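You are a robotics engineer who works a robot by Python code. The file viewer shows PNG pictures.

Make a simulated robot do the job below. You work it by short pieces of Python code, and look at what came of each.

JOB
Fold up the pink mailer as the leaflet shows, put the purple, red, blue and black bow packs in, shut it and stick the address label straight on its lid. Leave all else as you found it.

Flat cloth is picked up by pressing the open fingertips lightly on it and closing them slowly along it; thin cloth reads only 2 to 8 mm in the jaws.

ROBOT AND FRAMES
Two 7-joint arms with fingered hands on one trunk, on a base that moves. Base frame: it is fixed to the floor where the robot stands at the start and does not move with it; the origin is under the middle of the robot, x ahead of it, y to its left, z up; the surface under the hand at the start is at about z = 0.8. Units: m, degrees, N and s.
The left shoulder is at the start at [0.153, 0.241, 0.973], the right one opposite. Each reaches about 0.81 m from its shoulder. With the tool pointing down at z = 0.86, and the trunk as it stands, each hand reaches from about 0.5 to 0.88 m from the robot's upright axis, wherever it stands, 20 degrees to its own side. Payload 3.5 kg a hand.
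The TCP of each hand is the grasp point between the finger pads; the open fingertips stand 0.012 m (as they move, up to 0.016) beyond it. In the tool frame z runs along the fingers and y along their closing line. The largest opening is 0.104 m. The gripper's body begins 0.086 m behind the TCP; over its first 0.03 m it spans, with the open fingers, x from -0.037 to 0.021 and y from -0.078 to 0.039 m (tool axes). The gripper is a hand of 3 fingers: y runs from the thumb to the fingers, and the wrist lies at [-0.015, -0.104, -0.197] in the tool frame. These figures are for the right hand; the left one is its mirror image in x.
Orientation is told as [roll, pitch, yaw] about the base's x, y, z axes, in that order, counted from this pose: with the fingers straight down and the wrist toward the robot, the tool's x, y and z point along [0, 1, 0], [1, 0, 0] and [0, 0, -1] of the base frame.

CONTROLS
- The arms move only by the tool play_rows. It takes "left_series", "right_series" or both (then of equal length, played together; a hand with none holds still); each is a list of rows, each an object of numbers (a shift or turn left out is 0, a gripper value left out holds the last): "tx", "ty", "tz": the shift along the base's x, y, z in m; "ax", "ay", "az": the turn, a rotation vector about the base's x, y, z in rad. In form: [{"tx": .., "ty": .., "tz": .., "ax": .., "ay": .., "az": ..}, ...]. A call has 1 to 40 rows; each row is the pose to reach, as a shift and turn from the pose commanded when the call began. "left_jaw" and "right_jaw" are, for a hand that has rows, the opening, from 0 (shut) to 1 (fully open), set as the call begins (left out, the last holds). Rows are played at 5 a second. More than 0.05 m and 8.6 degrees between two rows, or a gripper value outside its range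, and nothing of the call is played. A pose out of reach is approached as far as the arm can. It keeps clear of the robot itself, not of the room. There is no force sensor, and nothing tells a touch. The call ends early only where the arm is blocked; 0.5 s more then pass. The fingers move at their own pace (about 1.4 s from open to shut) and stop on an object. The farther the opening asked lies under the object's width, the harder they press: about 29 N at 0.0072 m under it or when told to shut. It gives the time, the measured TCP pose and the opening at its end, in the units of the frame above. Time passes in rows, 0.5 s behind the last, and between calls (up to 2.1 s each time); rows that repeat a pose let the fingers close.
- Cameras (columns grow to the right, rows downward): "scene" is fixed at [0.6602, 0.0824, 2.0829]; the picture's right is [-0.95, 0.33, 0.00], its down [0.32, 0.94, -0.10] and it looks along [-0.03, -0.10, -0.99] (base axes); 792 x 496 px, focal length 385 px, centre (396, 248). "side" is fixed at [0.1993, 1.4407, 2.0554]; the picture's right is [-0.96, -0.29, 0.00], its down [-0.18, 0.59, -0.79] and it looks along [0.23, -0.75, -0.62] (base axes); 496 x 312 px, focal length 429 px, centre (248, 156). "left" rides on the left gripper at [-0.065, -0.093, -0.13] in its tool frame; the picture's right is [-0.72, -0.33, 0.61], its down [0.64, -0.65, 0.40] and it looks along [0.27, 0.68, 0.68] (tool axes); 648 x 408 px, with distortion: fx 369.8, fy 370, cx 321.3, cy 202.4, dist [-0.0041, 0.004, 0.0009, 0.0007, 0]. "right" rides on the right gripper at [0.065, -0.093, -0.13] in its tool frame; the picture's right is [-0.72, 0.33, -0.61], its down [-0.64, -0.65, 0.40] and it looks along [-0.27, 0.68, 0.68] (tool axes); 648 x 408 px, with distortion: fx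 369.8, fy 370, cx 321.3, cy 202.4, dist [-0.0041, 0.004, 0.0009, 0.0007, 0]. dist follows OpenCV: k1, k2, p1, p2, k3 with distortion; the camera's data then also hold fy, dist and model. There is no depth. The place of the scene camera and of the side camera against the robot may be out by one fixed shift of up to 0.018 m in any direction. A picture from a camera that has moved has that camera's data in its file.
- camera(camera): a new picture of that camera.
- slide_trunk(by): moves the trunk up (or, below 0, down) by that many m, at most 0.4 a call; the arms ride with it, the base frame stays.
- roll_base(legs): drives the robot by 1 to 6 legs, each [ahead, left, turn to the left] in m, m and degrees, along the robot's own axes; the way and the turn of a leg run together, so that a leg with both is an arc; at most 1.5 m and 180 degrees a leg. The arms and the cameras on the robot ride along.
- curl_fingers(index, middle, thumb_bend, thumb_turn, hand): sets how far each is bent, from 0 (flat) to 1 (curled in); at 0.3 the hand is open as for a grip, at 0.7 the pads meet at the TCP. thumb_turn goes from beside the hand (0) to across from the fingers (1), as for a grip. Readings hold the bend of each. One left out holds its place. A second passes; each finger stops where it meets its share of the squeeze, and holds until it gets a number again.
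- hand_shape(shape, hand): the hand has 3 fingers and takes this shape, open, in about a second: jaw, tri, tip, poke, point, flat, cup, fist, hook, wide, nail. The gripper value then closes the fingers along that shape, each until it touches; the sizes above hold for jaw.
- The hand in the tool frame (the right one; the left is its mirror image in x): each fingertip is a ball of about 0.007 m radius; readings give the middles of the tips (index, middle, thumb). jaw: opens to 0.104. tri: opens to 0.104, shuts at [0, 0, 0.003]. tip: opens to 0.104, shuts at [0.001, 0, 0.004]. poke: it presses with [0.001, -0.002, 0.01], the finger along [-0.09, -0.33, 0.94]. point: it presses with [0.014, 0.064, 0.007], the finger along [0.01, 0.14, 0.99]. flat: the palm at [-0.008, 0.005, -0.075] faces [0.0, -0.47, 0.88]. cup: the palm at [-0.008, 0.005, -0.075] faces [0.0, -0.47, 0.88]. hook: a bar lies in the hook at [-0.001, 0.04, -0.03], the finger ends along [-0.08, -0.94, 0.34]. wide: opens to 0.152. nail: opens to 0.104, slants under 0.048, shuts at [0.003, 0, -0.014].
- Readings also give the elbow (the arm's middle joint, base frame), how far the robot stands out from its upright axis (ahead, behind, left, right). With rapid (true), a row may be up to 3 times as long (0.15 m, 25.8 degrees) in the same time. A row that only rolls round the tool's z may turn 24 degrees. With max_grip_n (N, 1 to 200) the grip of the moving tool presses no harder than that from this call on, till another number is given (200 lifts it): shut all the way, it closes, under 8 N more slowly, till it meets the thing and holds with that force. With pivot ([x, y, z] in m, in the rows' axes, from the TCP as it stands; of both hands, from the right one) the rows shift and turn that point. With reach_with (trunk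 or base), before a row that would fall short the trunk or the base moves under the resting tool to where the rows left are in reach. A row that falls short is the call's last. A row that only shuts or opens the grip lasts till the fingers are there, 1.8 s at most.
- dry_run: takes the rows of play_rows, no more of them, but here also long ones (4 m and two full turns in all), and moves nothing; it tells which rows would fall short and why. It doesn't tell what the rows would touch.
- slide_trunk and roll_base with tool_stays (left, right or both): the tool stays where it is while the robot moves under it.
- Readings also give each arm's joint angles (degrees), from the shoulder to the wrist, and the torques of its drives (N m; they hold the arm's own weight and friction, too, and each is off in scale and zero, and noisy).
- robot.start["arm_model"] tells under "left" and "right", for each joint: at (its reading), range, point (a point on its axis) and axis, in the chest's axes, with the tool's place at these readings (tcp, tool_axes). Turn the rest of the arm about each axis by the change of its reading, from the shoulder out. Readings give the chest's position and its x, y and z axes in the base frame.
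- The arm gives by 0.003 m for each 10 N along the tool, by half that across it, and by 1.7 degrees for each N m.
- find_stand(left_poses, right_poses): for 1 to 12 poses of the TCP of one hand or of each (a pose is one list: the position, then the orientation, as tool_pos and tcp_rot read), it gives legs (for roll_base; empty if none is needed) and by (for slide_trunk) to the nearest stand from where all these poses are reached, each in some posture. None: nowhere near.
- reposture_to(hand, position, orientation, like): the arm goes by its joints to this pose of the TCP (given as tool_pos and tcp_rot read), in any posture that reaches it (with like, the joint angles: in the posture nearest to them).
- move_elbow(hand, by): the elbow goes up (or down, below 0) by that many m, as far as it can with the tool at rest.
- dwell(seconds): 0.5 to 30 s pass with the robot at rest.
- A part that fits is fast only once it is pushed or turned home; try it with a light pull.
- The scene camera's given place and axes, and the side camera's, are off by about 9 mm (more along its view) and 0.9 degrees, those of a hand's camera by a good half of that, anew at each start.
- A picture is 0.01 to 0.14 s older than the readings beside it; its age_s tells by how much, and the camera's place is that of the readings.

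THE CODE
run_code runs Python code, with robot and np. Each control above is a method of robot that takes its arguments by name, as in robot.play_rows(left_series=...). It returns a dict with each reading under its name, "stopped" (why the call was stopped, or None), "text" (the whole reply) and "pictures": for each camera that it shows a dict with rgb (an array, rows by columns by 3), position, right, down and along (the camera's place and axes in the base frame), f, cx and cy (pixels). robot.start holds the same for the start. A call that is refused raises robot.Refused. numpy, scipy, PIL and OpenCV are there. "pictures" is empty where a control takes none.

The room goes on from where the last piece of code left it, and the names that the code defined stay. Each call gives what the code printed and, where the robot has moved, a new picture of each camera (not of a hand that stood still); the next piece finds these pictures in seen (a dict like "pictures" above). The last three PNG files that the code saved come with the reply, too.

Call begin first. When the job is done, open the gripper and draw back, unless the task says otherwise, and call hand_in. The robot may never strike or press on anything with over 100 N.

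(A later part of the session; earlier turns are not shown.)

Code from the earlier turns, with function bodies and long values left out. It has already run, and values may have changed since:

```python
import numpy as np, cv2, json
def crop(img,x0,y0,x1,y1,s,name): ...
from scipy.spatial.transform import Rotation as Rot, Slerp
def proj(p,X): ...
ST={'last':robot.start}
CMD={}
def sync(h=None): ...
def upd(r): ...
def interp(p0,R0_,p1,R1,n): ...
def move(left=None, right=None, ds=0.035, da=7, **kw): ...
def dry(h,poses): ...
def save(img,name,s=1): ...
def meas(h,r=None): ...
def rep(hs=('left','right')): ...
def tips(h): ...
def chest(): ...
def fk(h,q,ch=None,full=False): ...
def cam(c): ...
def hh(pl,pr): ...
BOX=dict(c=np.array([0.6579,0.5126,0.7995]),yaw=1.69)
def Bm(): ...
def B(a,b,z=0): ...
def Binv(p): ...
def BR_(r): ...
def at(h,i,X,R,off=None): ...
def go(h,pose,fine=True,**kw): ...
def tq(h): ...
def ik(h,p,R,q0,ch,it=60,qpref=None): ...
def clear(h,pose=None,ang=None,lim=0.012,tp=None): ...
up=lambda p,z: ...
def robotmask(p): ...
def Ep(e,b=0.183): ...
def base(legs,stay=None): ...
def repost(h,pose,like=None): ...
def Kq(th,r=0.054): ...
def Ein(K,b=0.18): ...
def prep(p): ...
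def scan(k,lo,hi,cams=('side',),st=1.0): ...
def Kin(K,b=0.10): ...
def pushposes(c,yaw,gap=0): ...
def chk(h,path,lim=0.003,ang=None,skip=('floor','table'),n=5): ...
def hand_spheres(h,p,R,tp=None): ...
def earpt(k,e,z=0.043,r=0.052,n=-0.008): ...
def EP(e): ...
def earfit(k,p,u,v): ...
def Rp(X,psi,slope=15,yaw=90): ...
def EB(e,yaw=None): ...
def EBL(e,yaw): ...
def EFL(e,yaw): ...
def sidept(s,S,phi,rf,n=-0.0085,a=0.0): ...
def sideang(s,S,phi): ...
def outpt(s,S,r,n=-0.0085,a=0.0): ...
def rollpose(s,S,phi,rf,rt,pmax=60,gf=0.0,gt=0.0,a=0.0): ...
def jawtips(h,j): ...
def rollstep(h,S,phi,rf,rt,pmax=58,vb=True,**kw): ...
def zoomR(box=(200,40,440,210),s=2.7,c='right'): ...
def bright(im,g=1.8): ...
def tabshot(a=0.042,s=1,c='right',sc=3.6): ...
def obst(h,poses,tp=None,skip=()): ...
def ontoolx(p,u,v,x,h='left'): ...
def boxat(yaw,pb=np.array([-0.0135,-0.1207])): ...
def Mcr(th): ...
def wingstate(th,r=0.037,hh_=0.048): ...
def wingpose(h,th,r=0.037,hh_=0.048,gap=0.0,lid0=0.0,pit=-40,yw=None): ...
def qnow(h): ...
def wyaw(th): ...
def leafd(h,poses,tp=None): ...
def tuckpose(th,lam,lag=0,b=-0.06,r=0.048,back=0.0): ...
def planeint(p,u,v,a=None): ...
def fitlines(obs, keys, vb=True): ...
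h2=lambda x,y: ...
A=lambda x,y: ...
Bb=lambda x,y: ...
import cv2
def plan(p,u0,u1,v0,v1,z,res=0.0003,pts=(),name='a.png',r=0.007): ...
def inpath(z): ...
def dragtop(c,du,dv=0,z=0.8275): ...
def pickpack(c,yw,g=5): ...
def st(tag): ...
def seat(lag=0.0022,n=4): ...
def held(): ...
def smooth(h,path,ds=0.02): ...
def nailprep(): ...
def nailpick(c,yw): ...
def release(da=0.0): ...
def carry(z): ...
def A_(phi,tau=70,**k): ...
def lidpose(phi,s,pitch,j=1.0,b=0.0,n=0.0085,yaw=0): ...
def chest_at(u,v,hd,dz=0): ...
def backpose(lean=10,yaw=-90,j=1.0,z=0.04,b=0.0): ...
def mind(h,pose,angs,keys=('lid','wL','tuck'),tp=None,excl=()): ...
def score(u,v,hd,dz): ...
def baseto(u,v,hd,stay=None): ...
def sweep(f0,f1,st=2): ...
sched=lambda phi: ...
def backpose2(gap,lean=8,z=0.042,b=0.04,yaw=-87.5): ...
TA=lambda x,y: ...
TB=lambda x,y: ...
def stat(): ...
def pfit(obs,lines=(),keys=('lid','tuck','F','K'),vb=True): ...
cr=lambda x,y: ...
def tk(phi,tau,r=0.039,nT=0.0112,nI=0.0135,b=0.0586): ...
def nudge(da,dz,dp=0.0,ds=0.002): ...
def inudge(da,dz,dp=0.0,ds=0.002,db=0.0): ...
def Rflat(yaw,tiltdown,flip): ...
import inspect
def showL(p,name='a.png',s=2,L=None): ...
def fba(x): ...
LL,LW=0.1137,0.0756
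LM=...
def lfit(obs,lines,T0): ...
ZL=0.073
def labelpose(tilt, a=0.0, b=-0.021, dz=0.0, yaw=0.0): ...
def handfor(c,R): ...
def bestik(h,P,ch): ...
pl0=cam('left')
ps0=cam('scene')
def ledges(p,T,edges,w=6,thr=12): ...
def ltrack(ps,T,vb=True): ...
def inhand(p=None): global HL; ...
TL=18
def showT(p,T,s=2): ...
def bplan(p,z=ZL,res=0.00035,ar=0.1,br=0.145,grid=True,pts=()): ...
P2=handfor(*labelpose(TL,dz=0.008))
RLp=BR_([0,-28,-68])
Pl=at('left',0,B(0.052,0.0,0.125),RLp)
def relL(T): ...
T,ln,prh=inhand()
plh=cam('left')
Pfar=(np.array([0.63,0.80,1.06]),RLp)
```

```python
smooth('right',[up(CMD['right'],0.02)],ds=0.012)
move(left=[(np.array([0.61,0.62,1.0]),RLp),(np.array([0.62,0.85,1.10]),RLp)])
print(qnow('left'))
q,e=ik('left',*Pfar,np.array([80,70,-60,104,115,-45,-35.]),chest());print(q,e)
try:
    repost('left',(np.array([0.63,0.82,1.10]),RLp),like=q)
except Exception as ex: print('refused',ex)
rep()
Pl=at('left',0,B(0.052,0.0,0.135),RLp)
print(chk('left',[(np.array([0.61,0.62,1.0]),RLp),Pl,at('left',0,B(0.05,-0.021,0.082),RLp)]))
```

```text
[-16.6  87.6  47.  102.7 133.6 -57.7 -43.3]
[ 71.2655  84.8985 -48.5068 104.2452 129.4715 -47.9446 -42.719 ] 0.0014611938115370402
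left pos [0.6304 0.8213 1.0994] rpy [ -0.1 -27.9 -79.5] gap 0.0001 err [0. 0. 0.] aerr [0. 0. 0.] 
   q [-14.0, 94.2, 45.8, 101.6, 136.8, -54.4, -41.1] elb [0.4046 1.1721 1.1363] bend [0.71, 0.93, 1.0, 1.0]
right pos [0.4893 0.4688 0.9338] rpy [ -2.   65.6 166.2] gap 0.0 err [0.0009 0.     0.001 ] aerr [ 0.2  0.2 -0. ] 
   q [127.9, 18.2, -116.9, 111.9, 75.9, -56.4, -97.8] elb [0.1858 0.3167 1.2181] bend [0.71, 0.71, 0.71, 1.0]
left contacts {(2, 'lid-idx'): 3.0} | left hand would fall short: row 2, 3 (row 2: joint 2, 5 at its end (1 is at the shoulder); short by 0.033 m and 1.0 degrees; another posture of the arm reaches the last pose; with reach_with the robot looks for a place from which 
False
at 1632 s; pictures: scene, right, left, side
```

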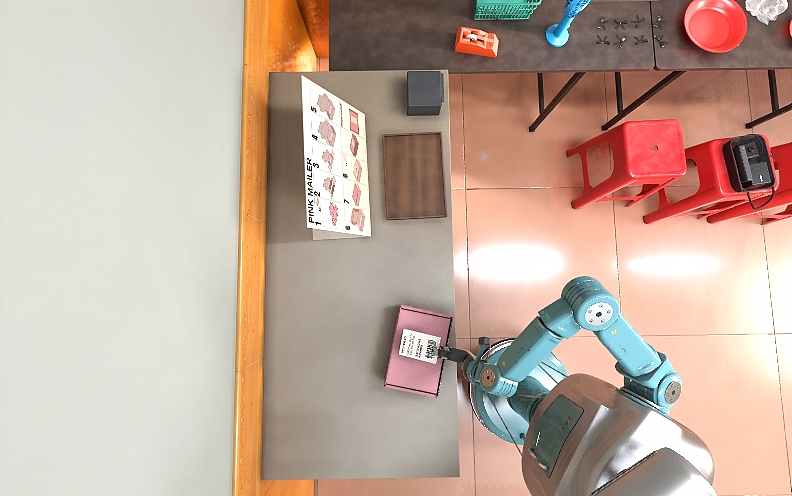

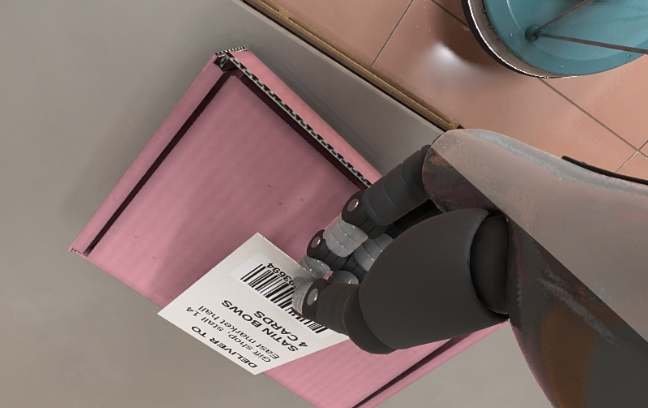

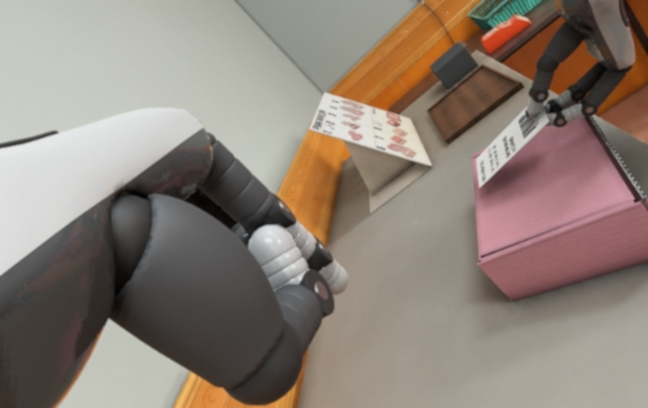

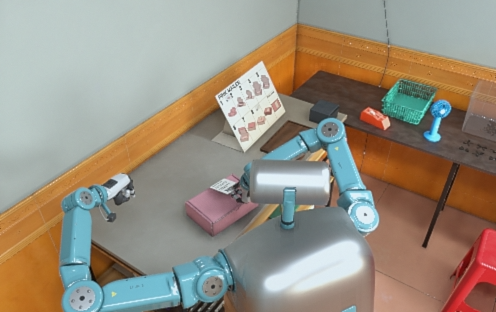

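```python
r=upd(robot.move_elbow(hand='left',by=-0.14));sync('left');print(qnow('left'),ST['last']['left_elbow'],r['text'].split('\n')[0][:200])
way=[(np.array([0.61,0.62,1.0]),RLp),Pl,at('left',0,B(0.05,-0.021,0.082),RLp)]
print(chk('left',way))
```

```text
[-14.   94.3  45.9 101.6 136.8 -54.4 -41.1] [0.7539, 0.9845, 1.1363] time: 1633.7
left contacts {(2, 'lid-idx'): 3.0} | left hand would fall short: row 2, 3 (row 2: joint 2, 5 at its end (1 is at the shoulder); short by 0.033 m and 1.0 degrees; another posture of the arm reaches the last pose; with reach_with the robot looks for a place from which 
False
at 1634 s; pictures: scene, side
```

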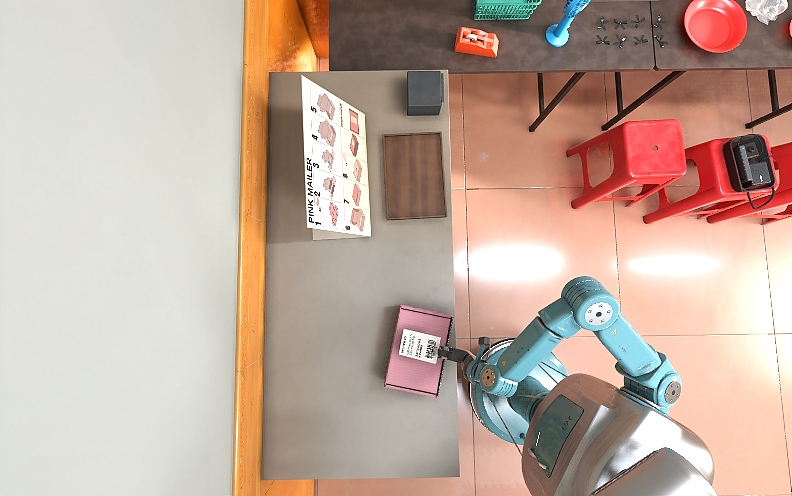

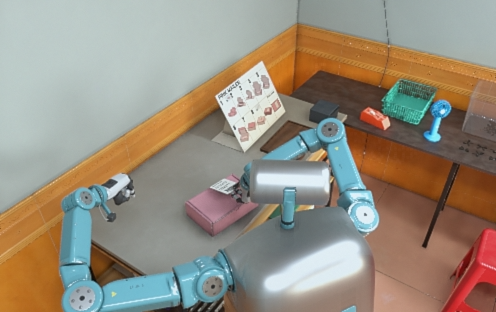

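```python
print(r['text'][:1500])
for rp in ([0,-28,-68],[0,-28,-55],[15,-28,-60],[-15,-28,-60],[0,-40,-60]):
    R=BR_(rp);Pp=at('left',0,B(0.05,-0.021,0.082),R)
    for mid in ([(np.array([0.58,0.85,0.93]),BR_([0,-35,-40])),(np.array([0.62,0.68,0.94]),BR_([0,-35,-40]))],):
        t=dry('left',mid+[up(Pp,0.06),Pp]).split('\n')[0];print(rp,'hh %.3f'%hh(Pp,handfor(*labelpose(TL))),t[:170])
```

```text
time: 1633.7
left_tool_pos: [0.8576, 0.5801, 1.0994]
left_tcp_rot: [-0.1, -27.9, -97.9]
left_finger_gap: 0.0001
left_shape: poke
left_bend: [0.71, 0.93, 1.0, 1.0]
left_fingertips: [[-0.0014, -0.0006, 0.0033], [0.0087, -0.0029, -0.0469], [-0.0062, -0.0033, -0.0403]]
left_joint angles: [-14.0, 94.3, 45.9, 101.6, 136.8, -54.4, -41.1]
left_joint torques: [5.27, 5.1, 8.02, -1.96, 0.77, 0.68, 0.03]
left_elbow: [0.7539, 0.9845, 1.1363]
left hand out of reach, approached as far as the arm can: row 1
right_tool_pos: [0.6123, 0.2903, 0.9336]
right_tcp_rot: [-2.0, 65.6, 147.8]
right_finger_gap: 0.0
right_shape: jaw
right_bend: [0.71, 0.71, 0.71, 1.0]
right_fingertips: [[0.0076, 0.0043, 0.0031], [-0.0109, 0.0049, 0.0039], [0.0006, -0.0067, 0.0015]]
right_joint angles: [127.9, 18.2, -116.9, 111.9, 75.9, -56.4, -97.8]
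right_joint torques: [16.18, 0.98, 3.28, -2.33, -0.35, 0.03, 0.03]
right_elbow: [0.2763, 0.2419, 1.2181]
trunk travel left (down, up): [-0.204, 0.55]
robot x, y, heading: [0.2614, 0.727, -48.2]
stands out: [0.575, 0.24, 0.601, 0.375]
chest position: [0.3132, 0.6653, 1.1101]
chest axes: [[0.6491, -0.729, -0.2173], [0.7468, 0.665, 0.0], [0.1445, -0.1623, 0.9761]]
[0, -28, -68] hh 0.060 every row is in reach
[0, -28, -55] hh 0.033 every row is in reach
[15, -28, -60] hh 0.016 every row is in reach
[-15, -28, -60] hh 0.064 every row is in reach
[0, -40, -60] hh 0.051 every row is in reach
at 1634 s; pictures: scene, side
```

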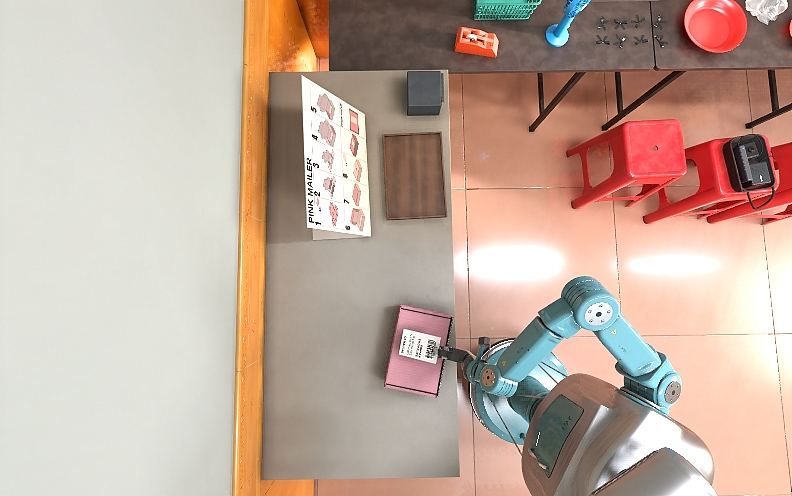

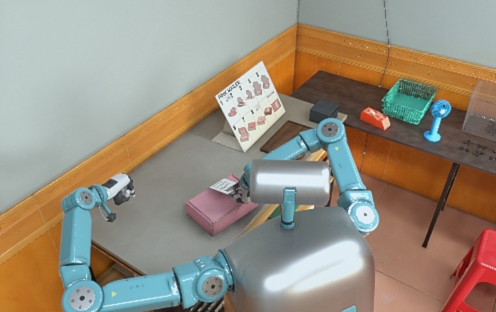

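```python
mid=[(np.array([0.58,0.85,0.93]),BR_([0,-35,-40])),(np.array([0.63,0.68,0.94]),BR_([0,-35,-45]))]
Pl=at('left',0,B(0.052,0.0,0.135),RLp);Ppin=at('left',0,B(0.05,-0.021,0.082),RLp)
cur=CMD['left'];mn=9
for q in mid+[Pl]:
    for p in interp(*cur,*q,8): mn=min(mn,hh(p,CMD['right']))
    cur=q
print('hh',mn)
if chk('left',mid+[Pl,Ppin]) and mn>0.03:
    move(left=mid);print(qnow('left'))
    if chk('left',[Pl,Ppin]): go('left',Pl)
rep()
T,ln,prh=inhand();plh=cam('left');relL(T)
save(showT(plh,T),'b.png');save(np.hstack([bplan(prh),bplan(plh)]),'c.png')
```

```text
hh 0.07533912910103843
left contacts {(3, 'lid-idx'): 3.0} | every row is in reach
[ 32.4  50.9 -15.8 124.   44.1 -45.8  16.8]
left contacts {(1, 'lid-idx'): 3.0} | every row is in reach
left pos [0.5874 0.4717 0.9379] rpy [  0.  -28.1 -79.6] gap 0.0001 err [-0.0003  0.0001 -0.0018] aerr [-0.1 -0.  -0.2] 
   q [64.9, 22.4, -41.1, 92.5, 57.3, -53.0, -5.3] elb [0.481  0.8949 0.9478] bend [0.71, 0.93, 1.0, 1.0]
right pos [0.4894 0.4687 0.9336] rpy [ -2.   65.6 166.1] gap 0.0 err [ 0.001  -0.0001  0.0008] aerr [ 0.2  0.2 -0.1] 
   q [127.7, 18.2, -117.0, 111.8, 75.7, -56.3, -97.8] elb [0.1861 0.3163 1.2197] bend [0.71, 0.71, 0.71, 1.0]
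label n 47 rms 0.06
t 1639.3 in hand [ 0.047  -0.0029  0.0083] [-1.18 -6.37 -0.37] thumb [-0.0454  0.002   0.0035]
label yaw/tilt/roll vs box [-0.79 18.02 -0.47] {'fl': array([0.0578, 0.0129, 0.1023]), 'fr': array([ 0.057 , -0.0627,  0.1029]), 'nr': array([-0.0511, -0.0612,  0.1381]), 'nl': array([-0.0503,  0.0144,  0.1375])}
at 1639 s; pictures: scene, left, side, b.png, c.png
```

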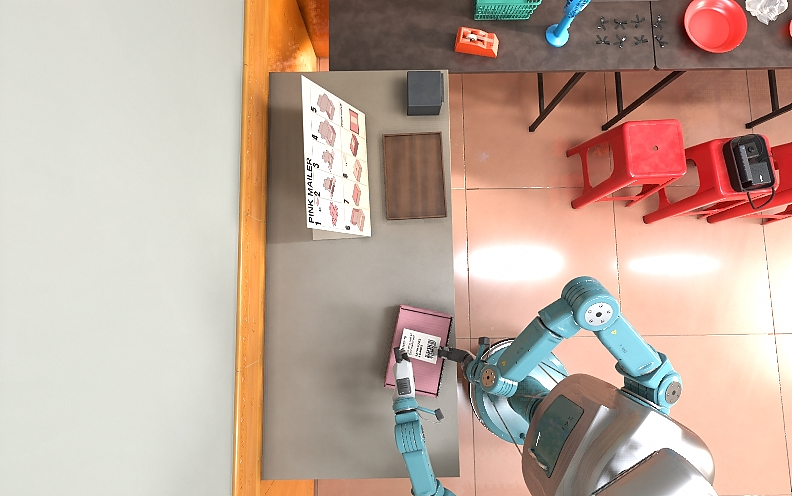

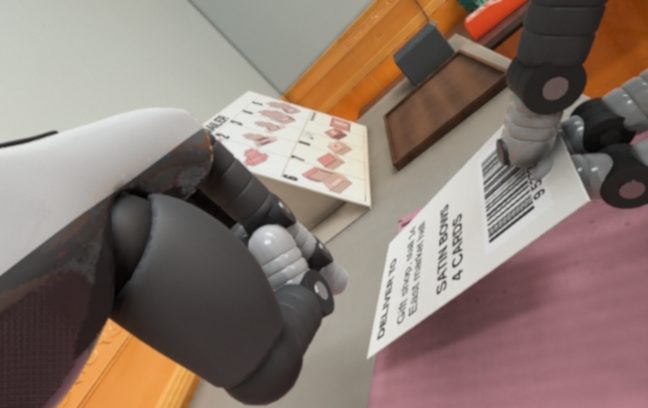

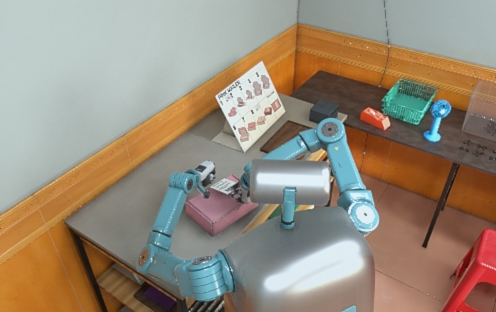

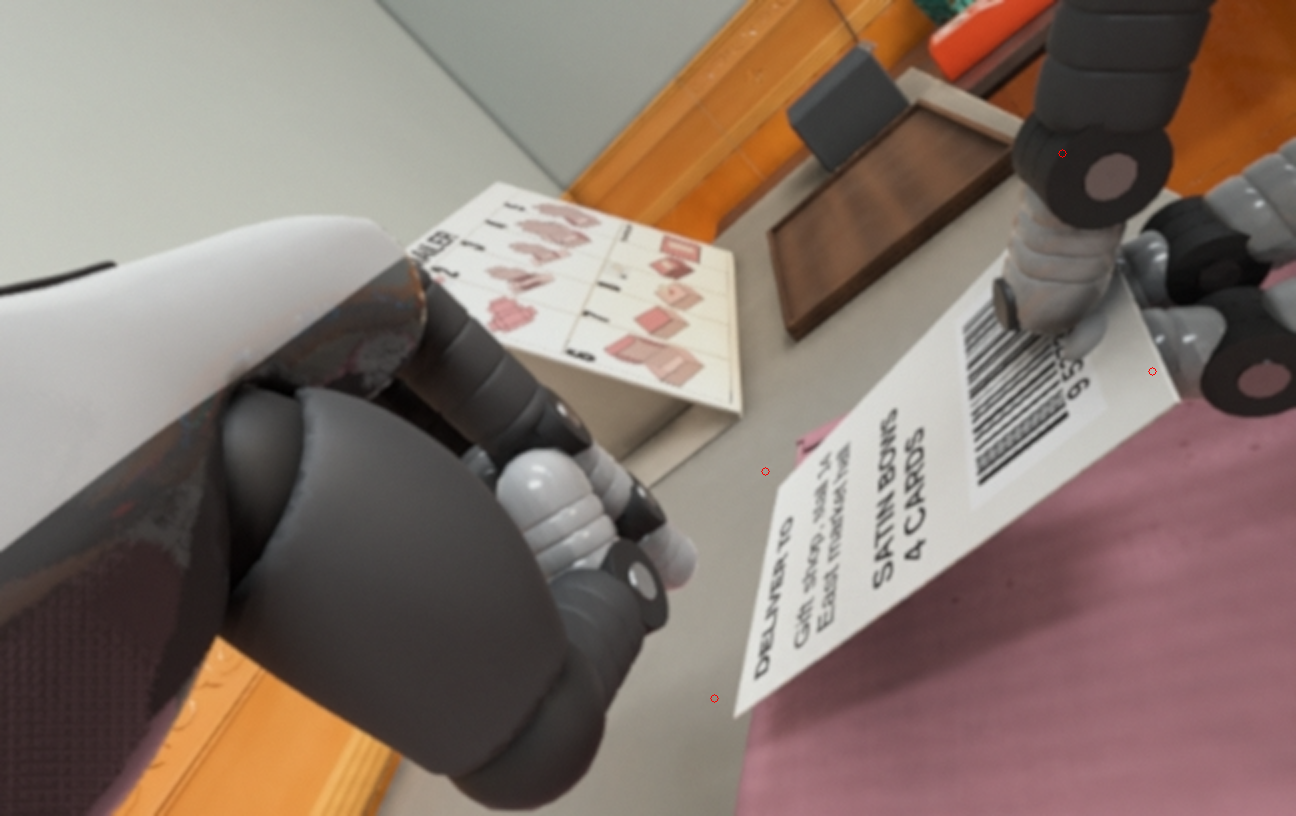

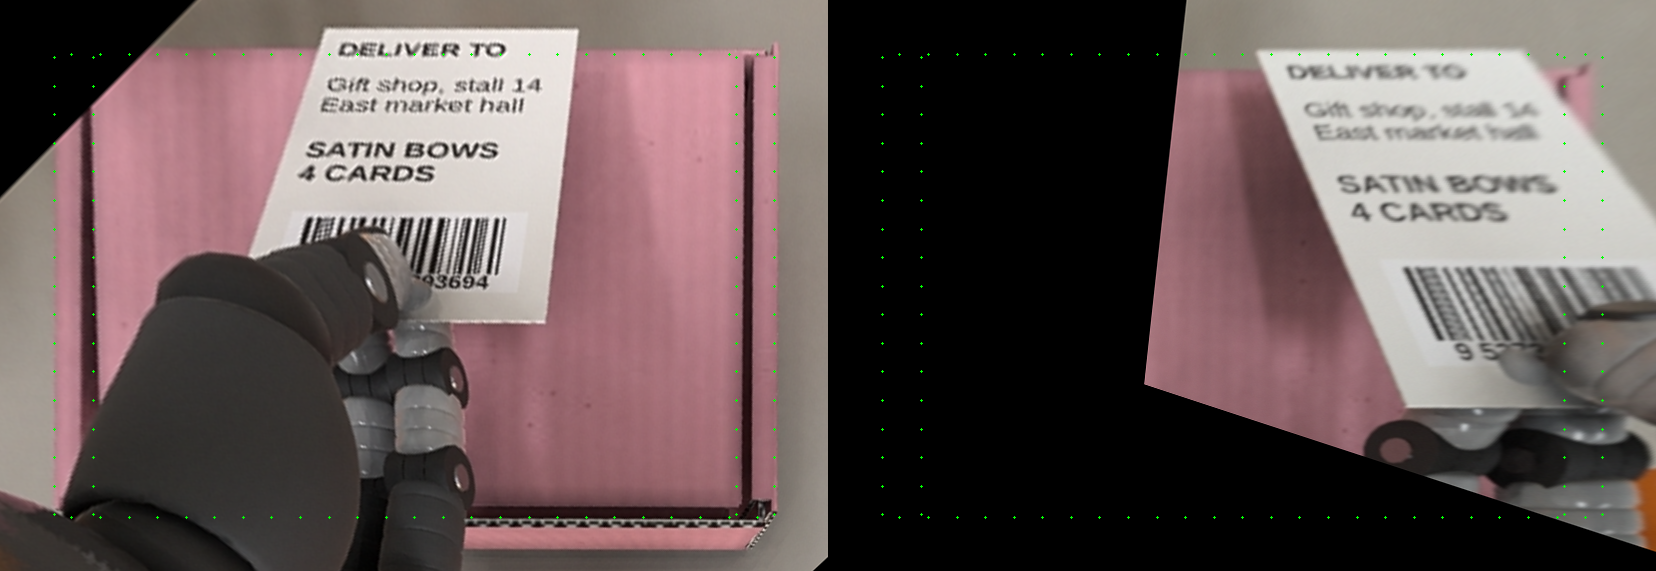

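```python
def lidedges(p):
    res=0.00035;im=bplan(p,grid=False).astype(np.float32);Rr=cv2.GaussianBlur(im[...,0],(0,0),1);pk=cv2.GaussianBlur(im[...,0]-im[...,1],(0,0),1)
    def edge(v): d=-np.diff(v);i=d.argmax();lo,hi=max(i-3,0),i+4;w=np.maximum(d[lo:hi]-0.4*d[i],0);return (np.arange(lo,lo+len(w))*w).sum()/w.sum()+0.5
    ys=np.arange(100,480,10);xr=[715+edge(Rr[y,715:755]) for y in ys];kr=np.polyfit(0.1-ys*res,0.145-np.array(xr)*res,1)
    xs=np.arange(600,715,5);yb=[75-edge(pk[75:30:-1,x]) for x in xs];yf=[490+edge(Rr[490:522,x]) for x in np.arange(520,715,5)]
    return dict(bR=kr[1],yaw=np.degrees(kr[0]),aB=0.1-np.median(yb)*res,aF=0.1-np.median(yf)*res)
def state():
    T,ln,p=inhand();e=lidedges(p);relL(T);print({k:round(float(v),4) for k,v in e.items()})
    far=Binv(T[0]+T[1]@np.array([LL/2,0,0]));yaw=Rot.from_matrix(Bm().T@T[1]).as_euler('xyz',degrees=True)[2]
    print('REL far a %.4f b %.4f z %.4f yaw %.2f'%(far[0]-(e['aB']+e['aF'])/2,far[1]-(e['bR']+0.1125),far[2],yaw-e['yaw']));return T,p
print(lidedges(prh))
smooth('right',[handfor(*labelpose(TL,dz=0.005))],ds=0.01)
T,prh=state();plh=cam('left')
im=showT(plh,T);X=tips('left')[0];uv=proj(plh,X)[0];cv2.circle(im,tuple(((uv+0.5)*2-0.5).round().astype(int).tolist()),int(0.007/np.linalg.norm(X-plh['position'])*740),(0,255,0),1)
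save(im,'b.png');save(np.hstack([bplan(prh),bplan(plh)]),'c.png')
```

```text
{'bR': np.float64(-0.1148299677848913), 'yaw': np.float64(-0.4274973518389912), 'aB': np.float64(0.08294381580819561), 'aF': np.float64(-0.07719948435513366)}
label n 44 rms 0.06
t 1640.7 in hand [ 0.0478 -0.0019  0.0078] [-0.94 -6.69 -0.65] thumb [-0.0461  0.0008  0.0043]
label yaw/tilt/roll vs box [-0.44 17.78  0.17] {'fl': array([0.0578, 0.0164, 0.0781]), 'fr': array([ 0.0571, -0.0592,  0.0779]), 'nr': array([-0.0511, -0.0583,  0.1126]), 'nl': array([-0.0505,  0.0173,  0.1128])}
{'bR': -0.1144, 'yaw': -0.5056, 'aB': 0.0824, 'aF': -0.0778}
REL far a 0.0552 b -0.0195 z 0.0780 yaw 0.07
at 1641 s; pictures: scene, right, side, b.png, c.png
```

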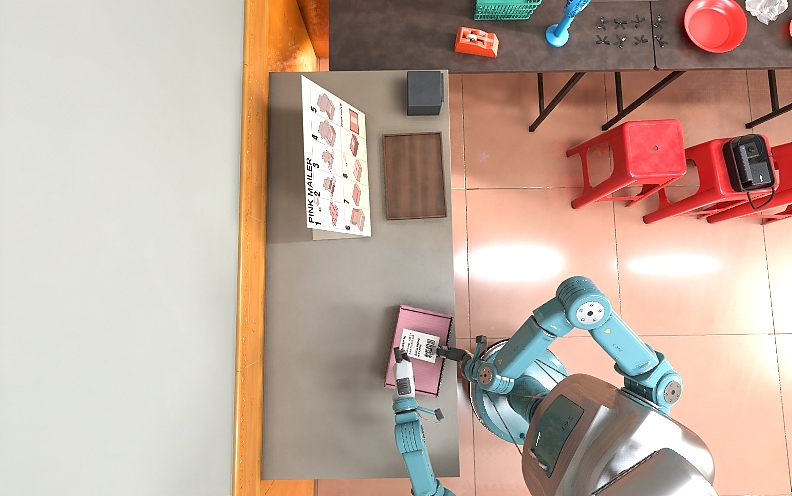

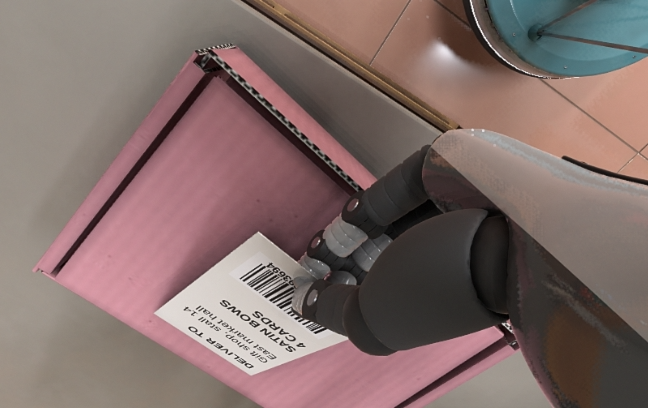

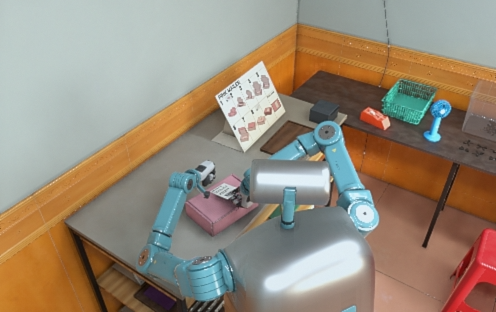

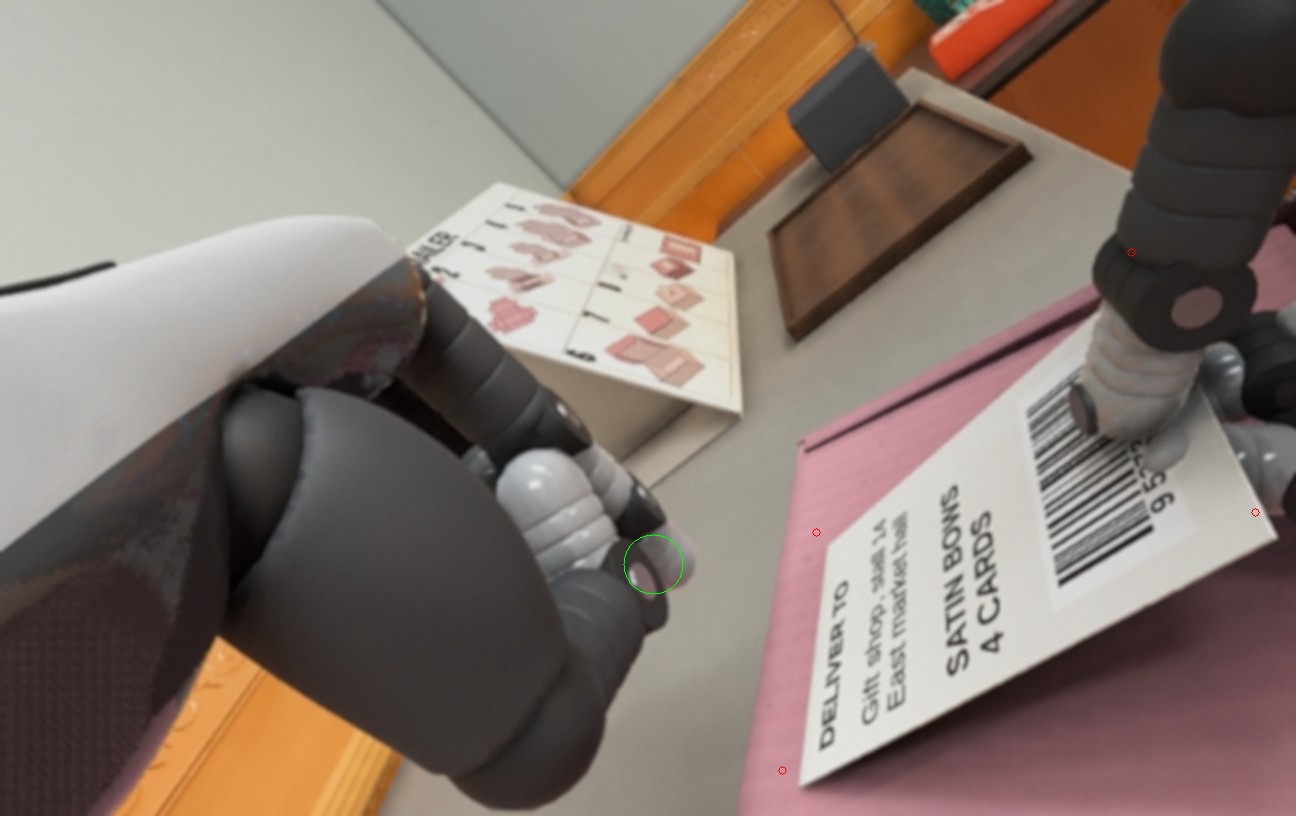

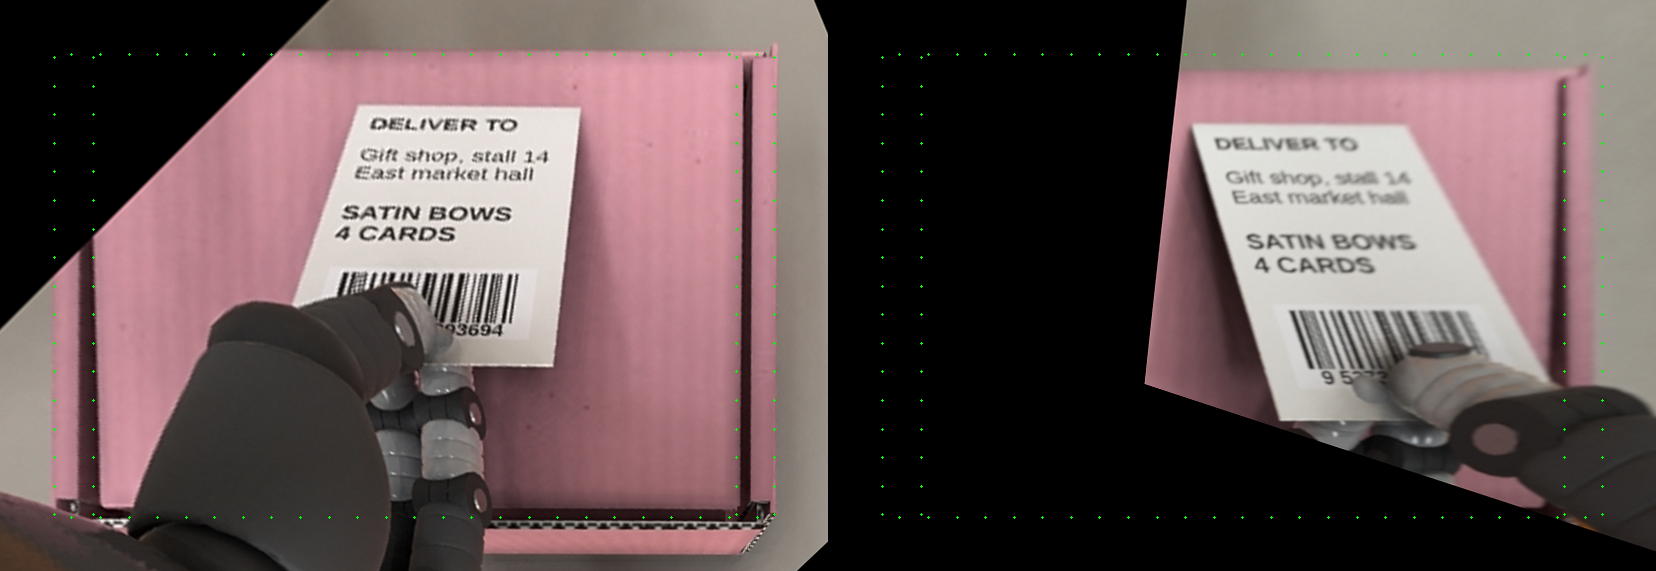

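```python
move(right=(CMD['right'][0]+Bm()@[0.001,-0.001,-0.002],None));T,prh=state()
for k in range(2):
    move(right=up(CMD['right'],-0.002));T,prh=state()
plh=cam('left');save(plh['rgb'],'b.png',2);save(np.hstack([bplan(prh),bplan(plh)]),'c.png')
```

```text
label n 35 rms 0.65
t 1641.1 in hand [ 0.0295 -0.006   0.0171] [-6.78 -4.44  0.58] thumb [-0.0287  0.0067 -0.0075]
label yaw/tilt/roll vs box [ 0.91 20.01 -5.11] {'fl': array([0.0432, 0.013 , 0.0852]), 'fr': array([ 0.0467, -0.0623,  0.0915]), 'nr': array([-0.0601, -0.064 ,  0.1304]), 'nl': array([-0.0636,  0.0113,  0.1241])}
{'bR': -0.1143, 'yaw': -0.5279, 'aB': 0.0844, 'aF': -0.082}
REL far a 0.0438 b -0.0228 z 0.0883 yaw 1.44
label n 37 rms 0.72
t 1641.7 in hand [ 0.029  -0.0067  0.0158] [-7.13 -4.96  0.55] thumb [-0.0281  0.0071 -0.0058]
label yaw/tilt/roll vs box [ 0.86 19.48 -5.48] {'fl': array([0.0424, 0.0127, 0.0839]), 'fr': array([ 0.046 , -0.0625,  0.0907]), 'nr': array([-0.0612, -0.0641,  0.1286]), 'nl': array([-0.0647,  0.0111,  0.1218])}
{'bR': -0.1141, 'yaw': -0.4747, 'aB': 0.0817, 'aF': -0.0779}
REL far a 0.0423 b -0.0233 z 0.0873 yaw 1.34
label n 42 rms 0.68
t 1642.2 in hand [ 0.031  -0.0062  0.0168] [-6.4  -6.11  0.63] thumb [-0.0304  0.0066 -0.0062]
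label yaw/tilt/roll vs box [ 0.91 18.33 -4.73] {'fl': array([0.0461, 0.0129, 0.0826]), 'fr': array([ 0.0492, -0.0624,  0.0886]), 'nr': array([-0.0587, -0.0641,  0.1243]), 'nl': array([-0.0619,  0.0112,  0.1184])}
{'bR': -0.1145, 'yaw': -0.4668, 'aB': 0.0831, 'aF': -0.0822}
REL far a 0.0472 b -0.0227 z 0.0856 yaw 1.38
at 1642 s; pictures: scene, right, side, b.png, c.png
```

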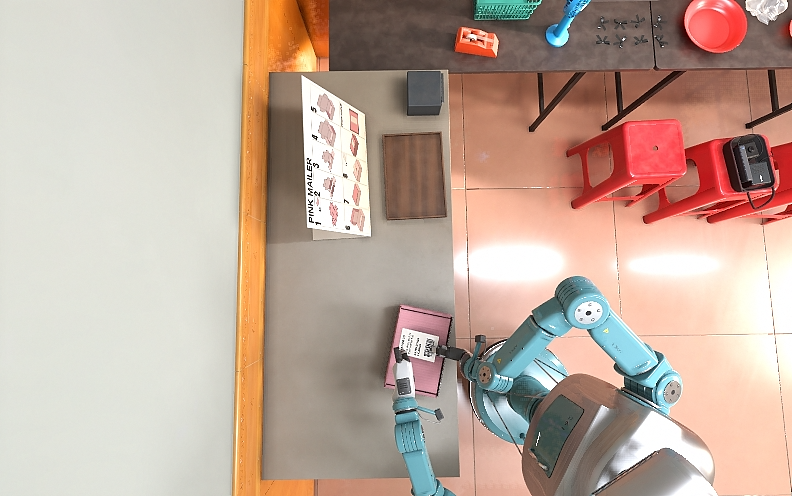

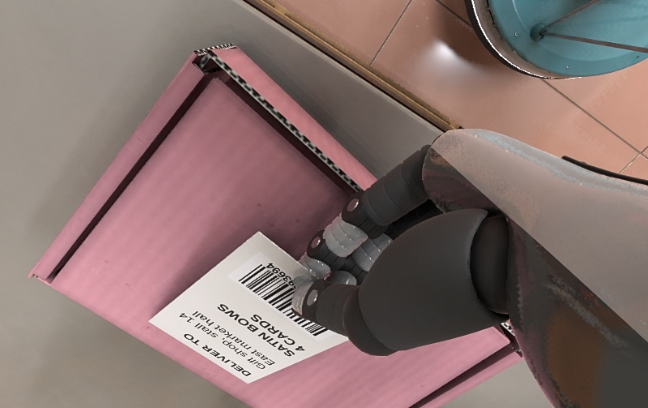

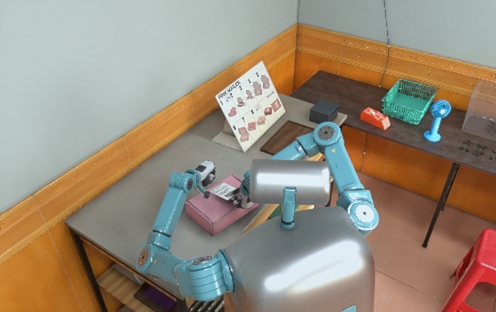

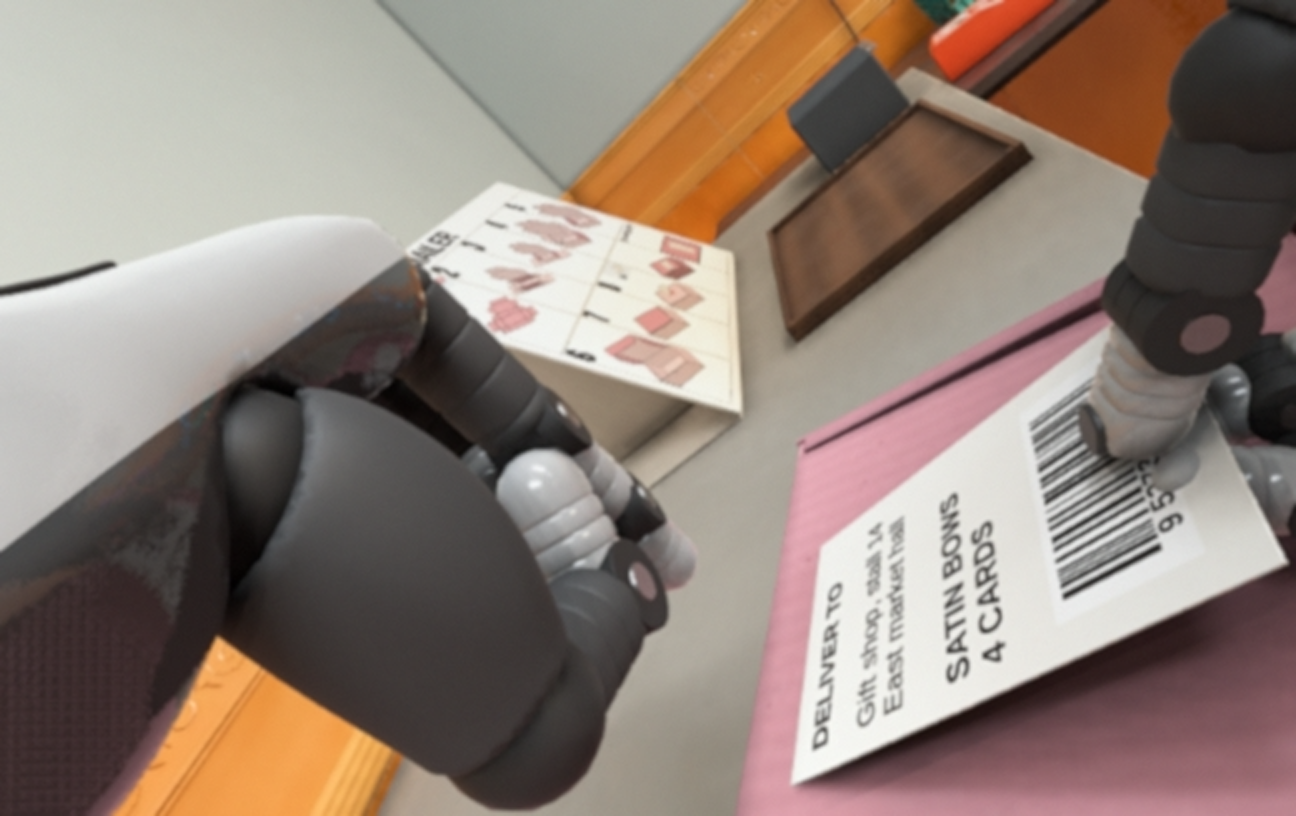

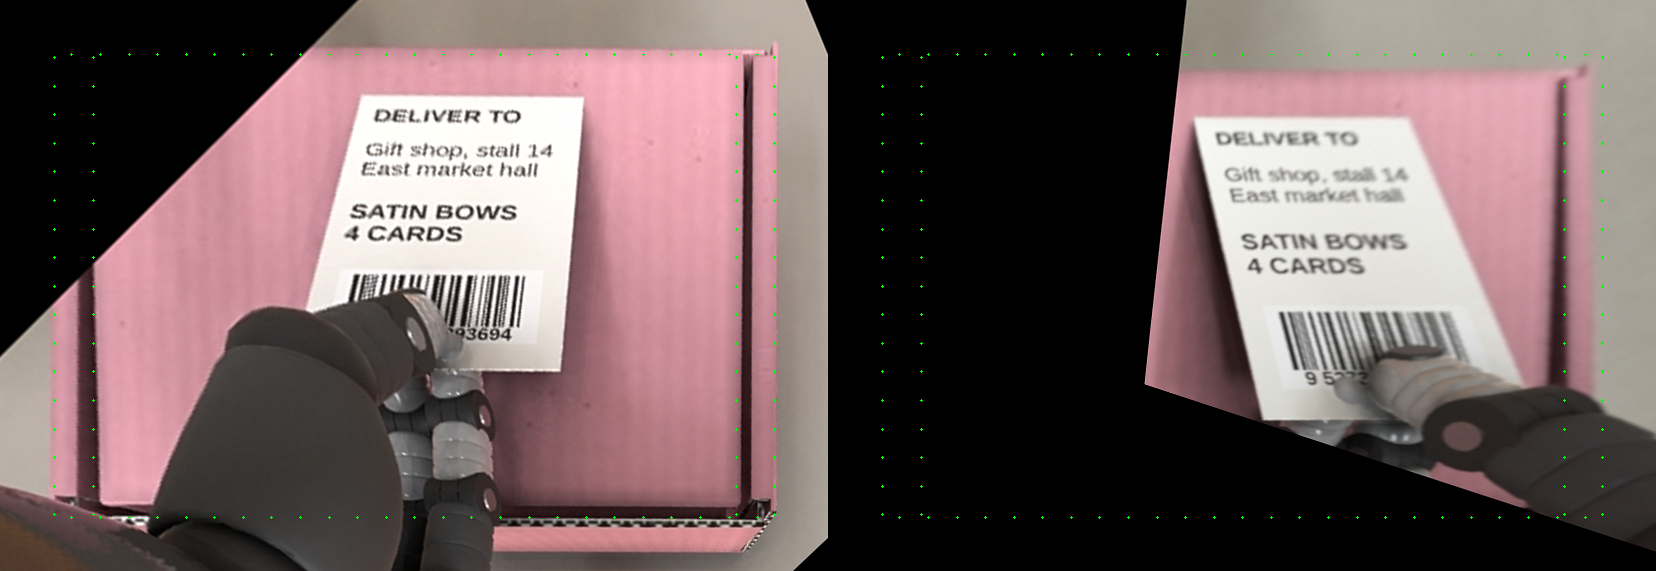

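```python
src=inspect.getsource(ledges).replace('<170','<120');exec(src)
ph,Rh=meas('right')
T0=labelpose(15,dz=0.004)
T,e=lfit([(prh,'nr',(258.5,231.5)),(prh,'fr',(149.5,321.5)),(prh,'fl',(247.5,383.5))],[(prh,'fl','nl',(348,340)),(prh,'nr','nl',(297,261))],T0);print(e)
HL=(Rh.T@(T[0]-ph),Rh.T@T[1]);T,prh=state()
EL=[('nr','fr',0.35,0.95),('fr','fl',0.05,0.95),('fl','nl',0.05,0.95),('nl','nr',0.04,0.3)]
T2,e=lfit([(plh,'fr',h2(821,546)),(plh,'fl',h2(792,784)),(plh,'nl',h2(1288,564))],[(plh,'fr','nr',h2(1105,330)),(plh,'nl','nr',h2(1232,450))],T);T2,ln=ltrack([(plh,EL)],T2);relL(T2)
save(showT(prh,T),'a.png');crop(plh['rgb'],360,300,560,408,6,'b.png')
print(tips('right'),Binv(tips('right')[0]),clear('right',None,None,0.02))
```

```text
0.33528836104715837
label n 56 rms 0.06
t 1642.2 in hand [ 0.0469 -0.0029  0.0116] [-1.09 -9.76 -0.55] thumb [-0.0456  0.0018  0.0029]
label yaw/tilt/roll vs box [-0.4  14.72  0.05] {'fl': array([0.0612, 0.0153, 0.0779]), 'fr': array([ 0.0607, -0.0603,  0.0778]), 'nr': array([-0.0493, -0.0595,  0.1067]), 'nl': array([-0.0488,  0.0161,  0.1068])}
{'bR': -0.1145, 'yaw': -0.4673, 'aB': 0.0831, 'aF': -0.0822}
REL far a 0.0605 b -0.0204 z 0.0779 yaw 0.07
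label n 56 rms 0.16
label yaw/tilt/roll vs box [ 0.02 15.1  -0.12] {'fl': array([0.0597, 0.0172, 0.0722]), 'fr': array([ 0.0598, -0.0584,  0.0724]), 'nr': array([-0.05  , -0.0585,  0.102 ]), 'nl': array([-0.05  ,  0.0171,  0.1018])}
[[0.4909 0.4639 0.8975]
 [0.4953 0.4797 0.8965]
 [0.495  0.4685 0.9082]] [-0.0404 -0.0253  0.096 ] ['F-mid16 15', 'lid-mid19 17', 'tuck-mid17 18']
at 1642 s; pictures: a.png, b.png
```

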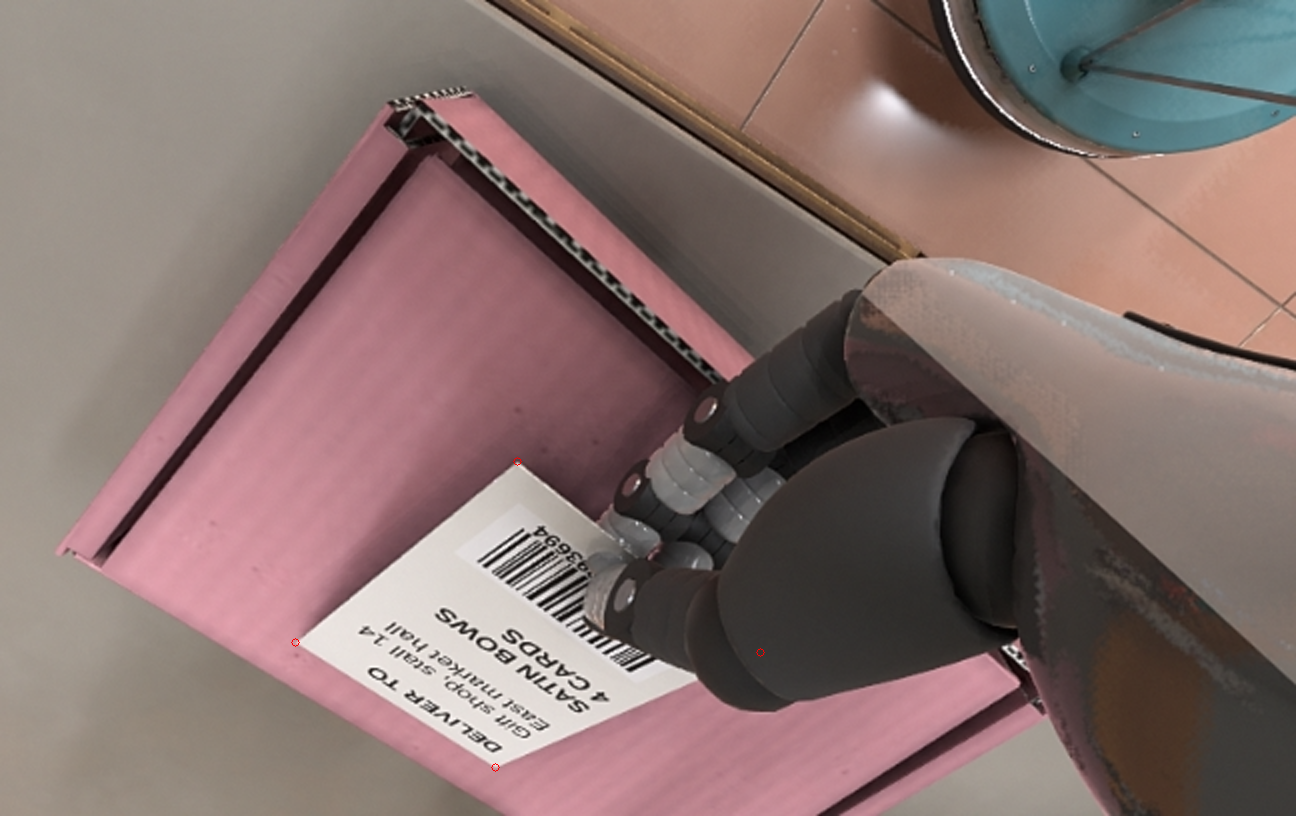

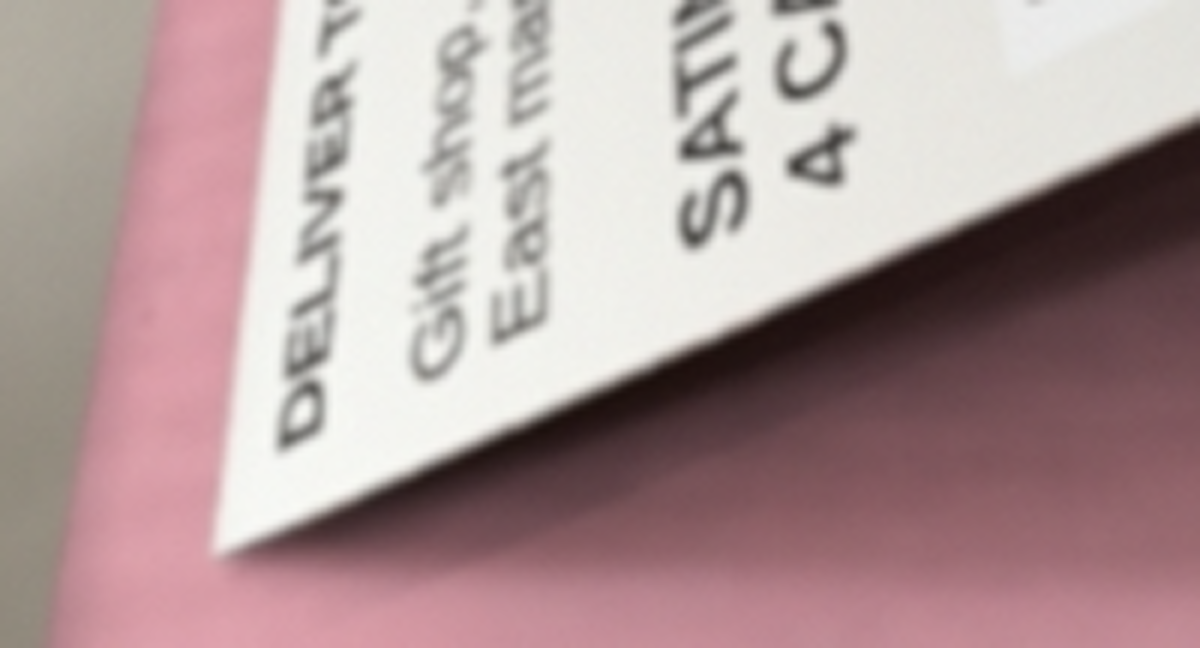

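```python
c0=CMD['right'][0].copy()
move(right=[(c0+[0,0,0.004],None),(c0+[0,0,0.004]+Bm()@[-0.0065,-0.0005,0],None)]);T,prh=state()
move(right=[(c0+[0,0,0.002]+Bm()@[-0.0065,-0.0005,0],None),(c0+Bm()@[-0.0065,-0.0005,0],None)]);T,prh=state()
plh=cam('left');save(plh['rgb'],'b.png',2);save(np.hstack([bplan(prh),bplan(plh)]),'c.png')
```

```text
label n 56 rms 0.06
t 1643.0 in hand [ 0.0475 -0.0033  0.0099] [-0.98 -8.28 -0.39] thumb [-0.046   0.0023  0.0035]
label yaw/tilt/roll vs box [-0.21 16.19  0.23] {'fl': array([0.054 , 0.0156, 0.0796]), 'fr': array([ 0.0536, -0.06  ,  0.0793]), 'nr': array([-0.0556, -0.0596,  0.111 ]), 'nl': array([-0.0552,  0.016 ,  0.1113])}
{'bR': -0.1147, 'yaw': -0.3734, 'aB': 0.0835, 'aF': -0.0774}
REL far a 0.0507 b -0.0200 z 0.0794 yaw 0.16
label n 44 rms 0.75
t 1643.6 in hand [ 0.0329 -0.0069  0.0159] [-5.77 -6.3   0.8 ] thumb [-0.0313  0.0072 -0.0054]
label yaw/tilt/roll vs box [ 1.08 18.14 -4.03] {'fl': array([0.0405, 0.0127, 0.0826]), 'fr': array([ 0.0435, -0.0627,  0.0876]), 'nr': array([-0.0645, -0.0647,  0.123 ]), 'nl': array([-0.0676,  0.0107,  0.118 ])}
{'bR': -0.1153, 'yaw': -0.5197, 'aB': 0.0833, 'aF': -0.0776}
REL far a 0.0391 b -0.0221 z 0.0851 yaw 1.60
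at 1644 s; pictures: scene, right, side, b.png, c.png
```

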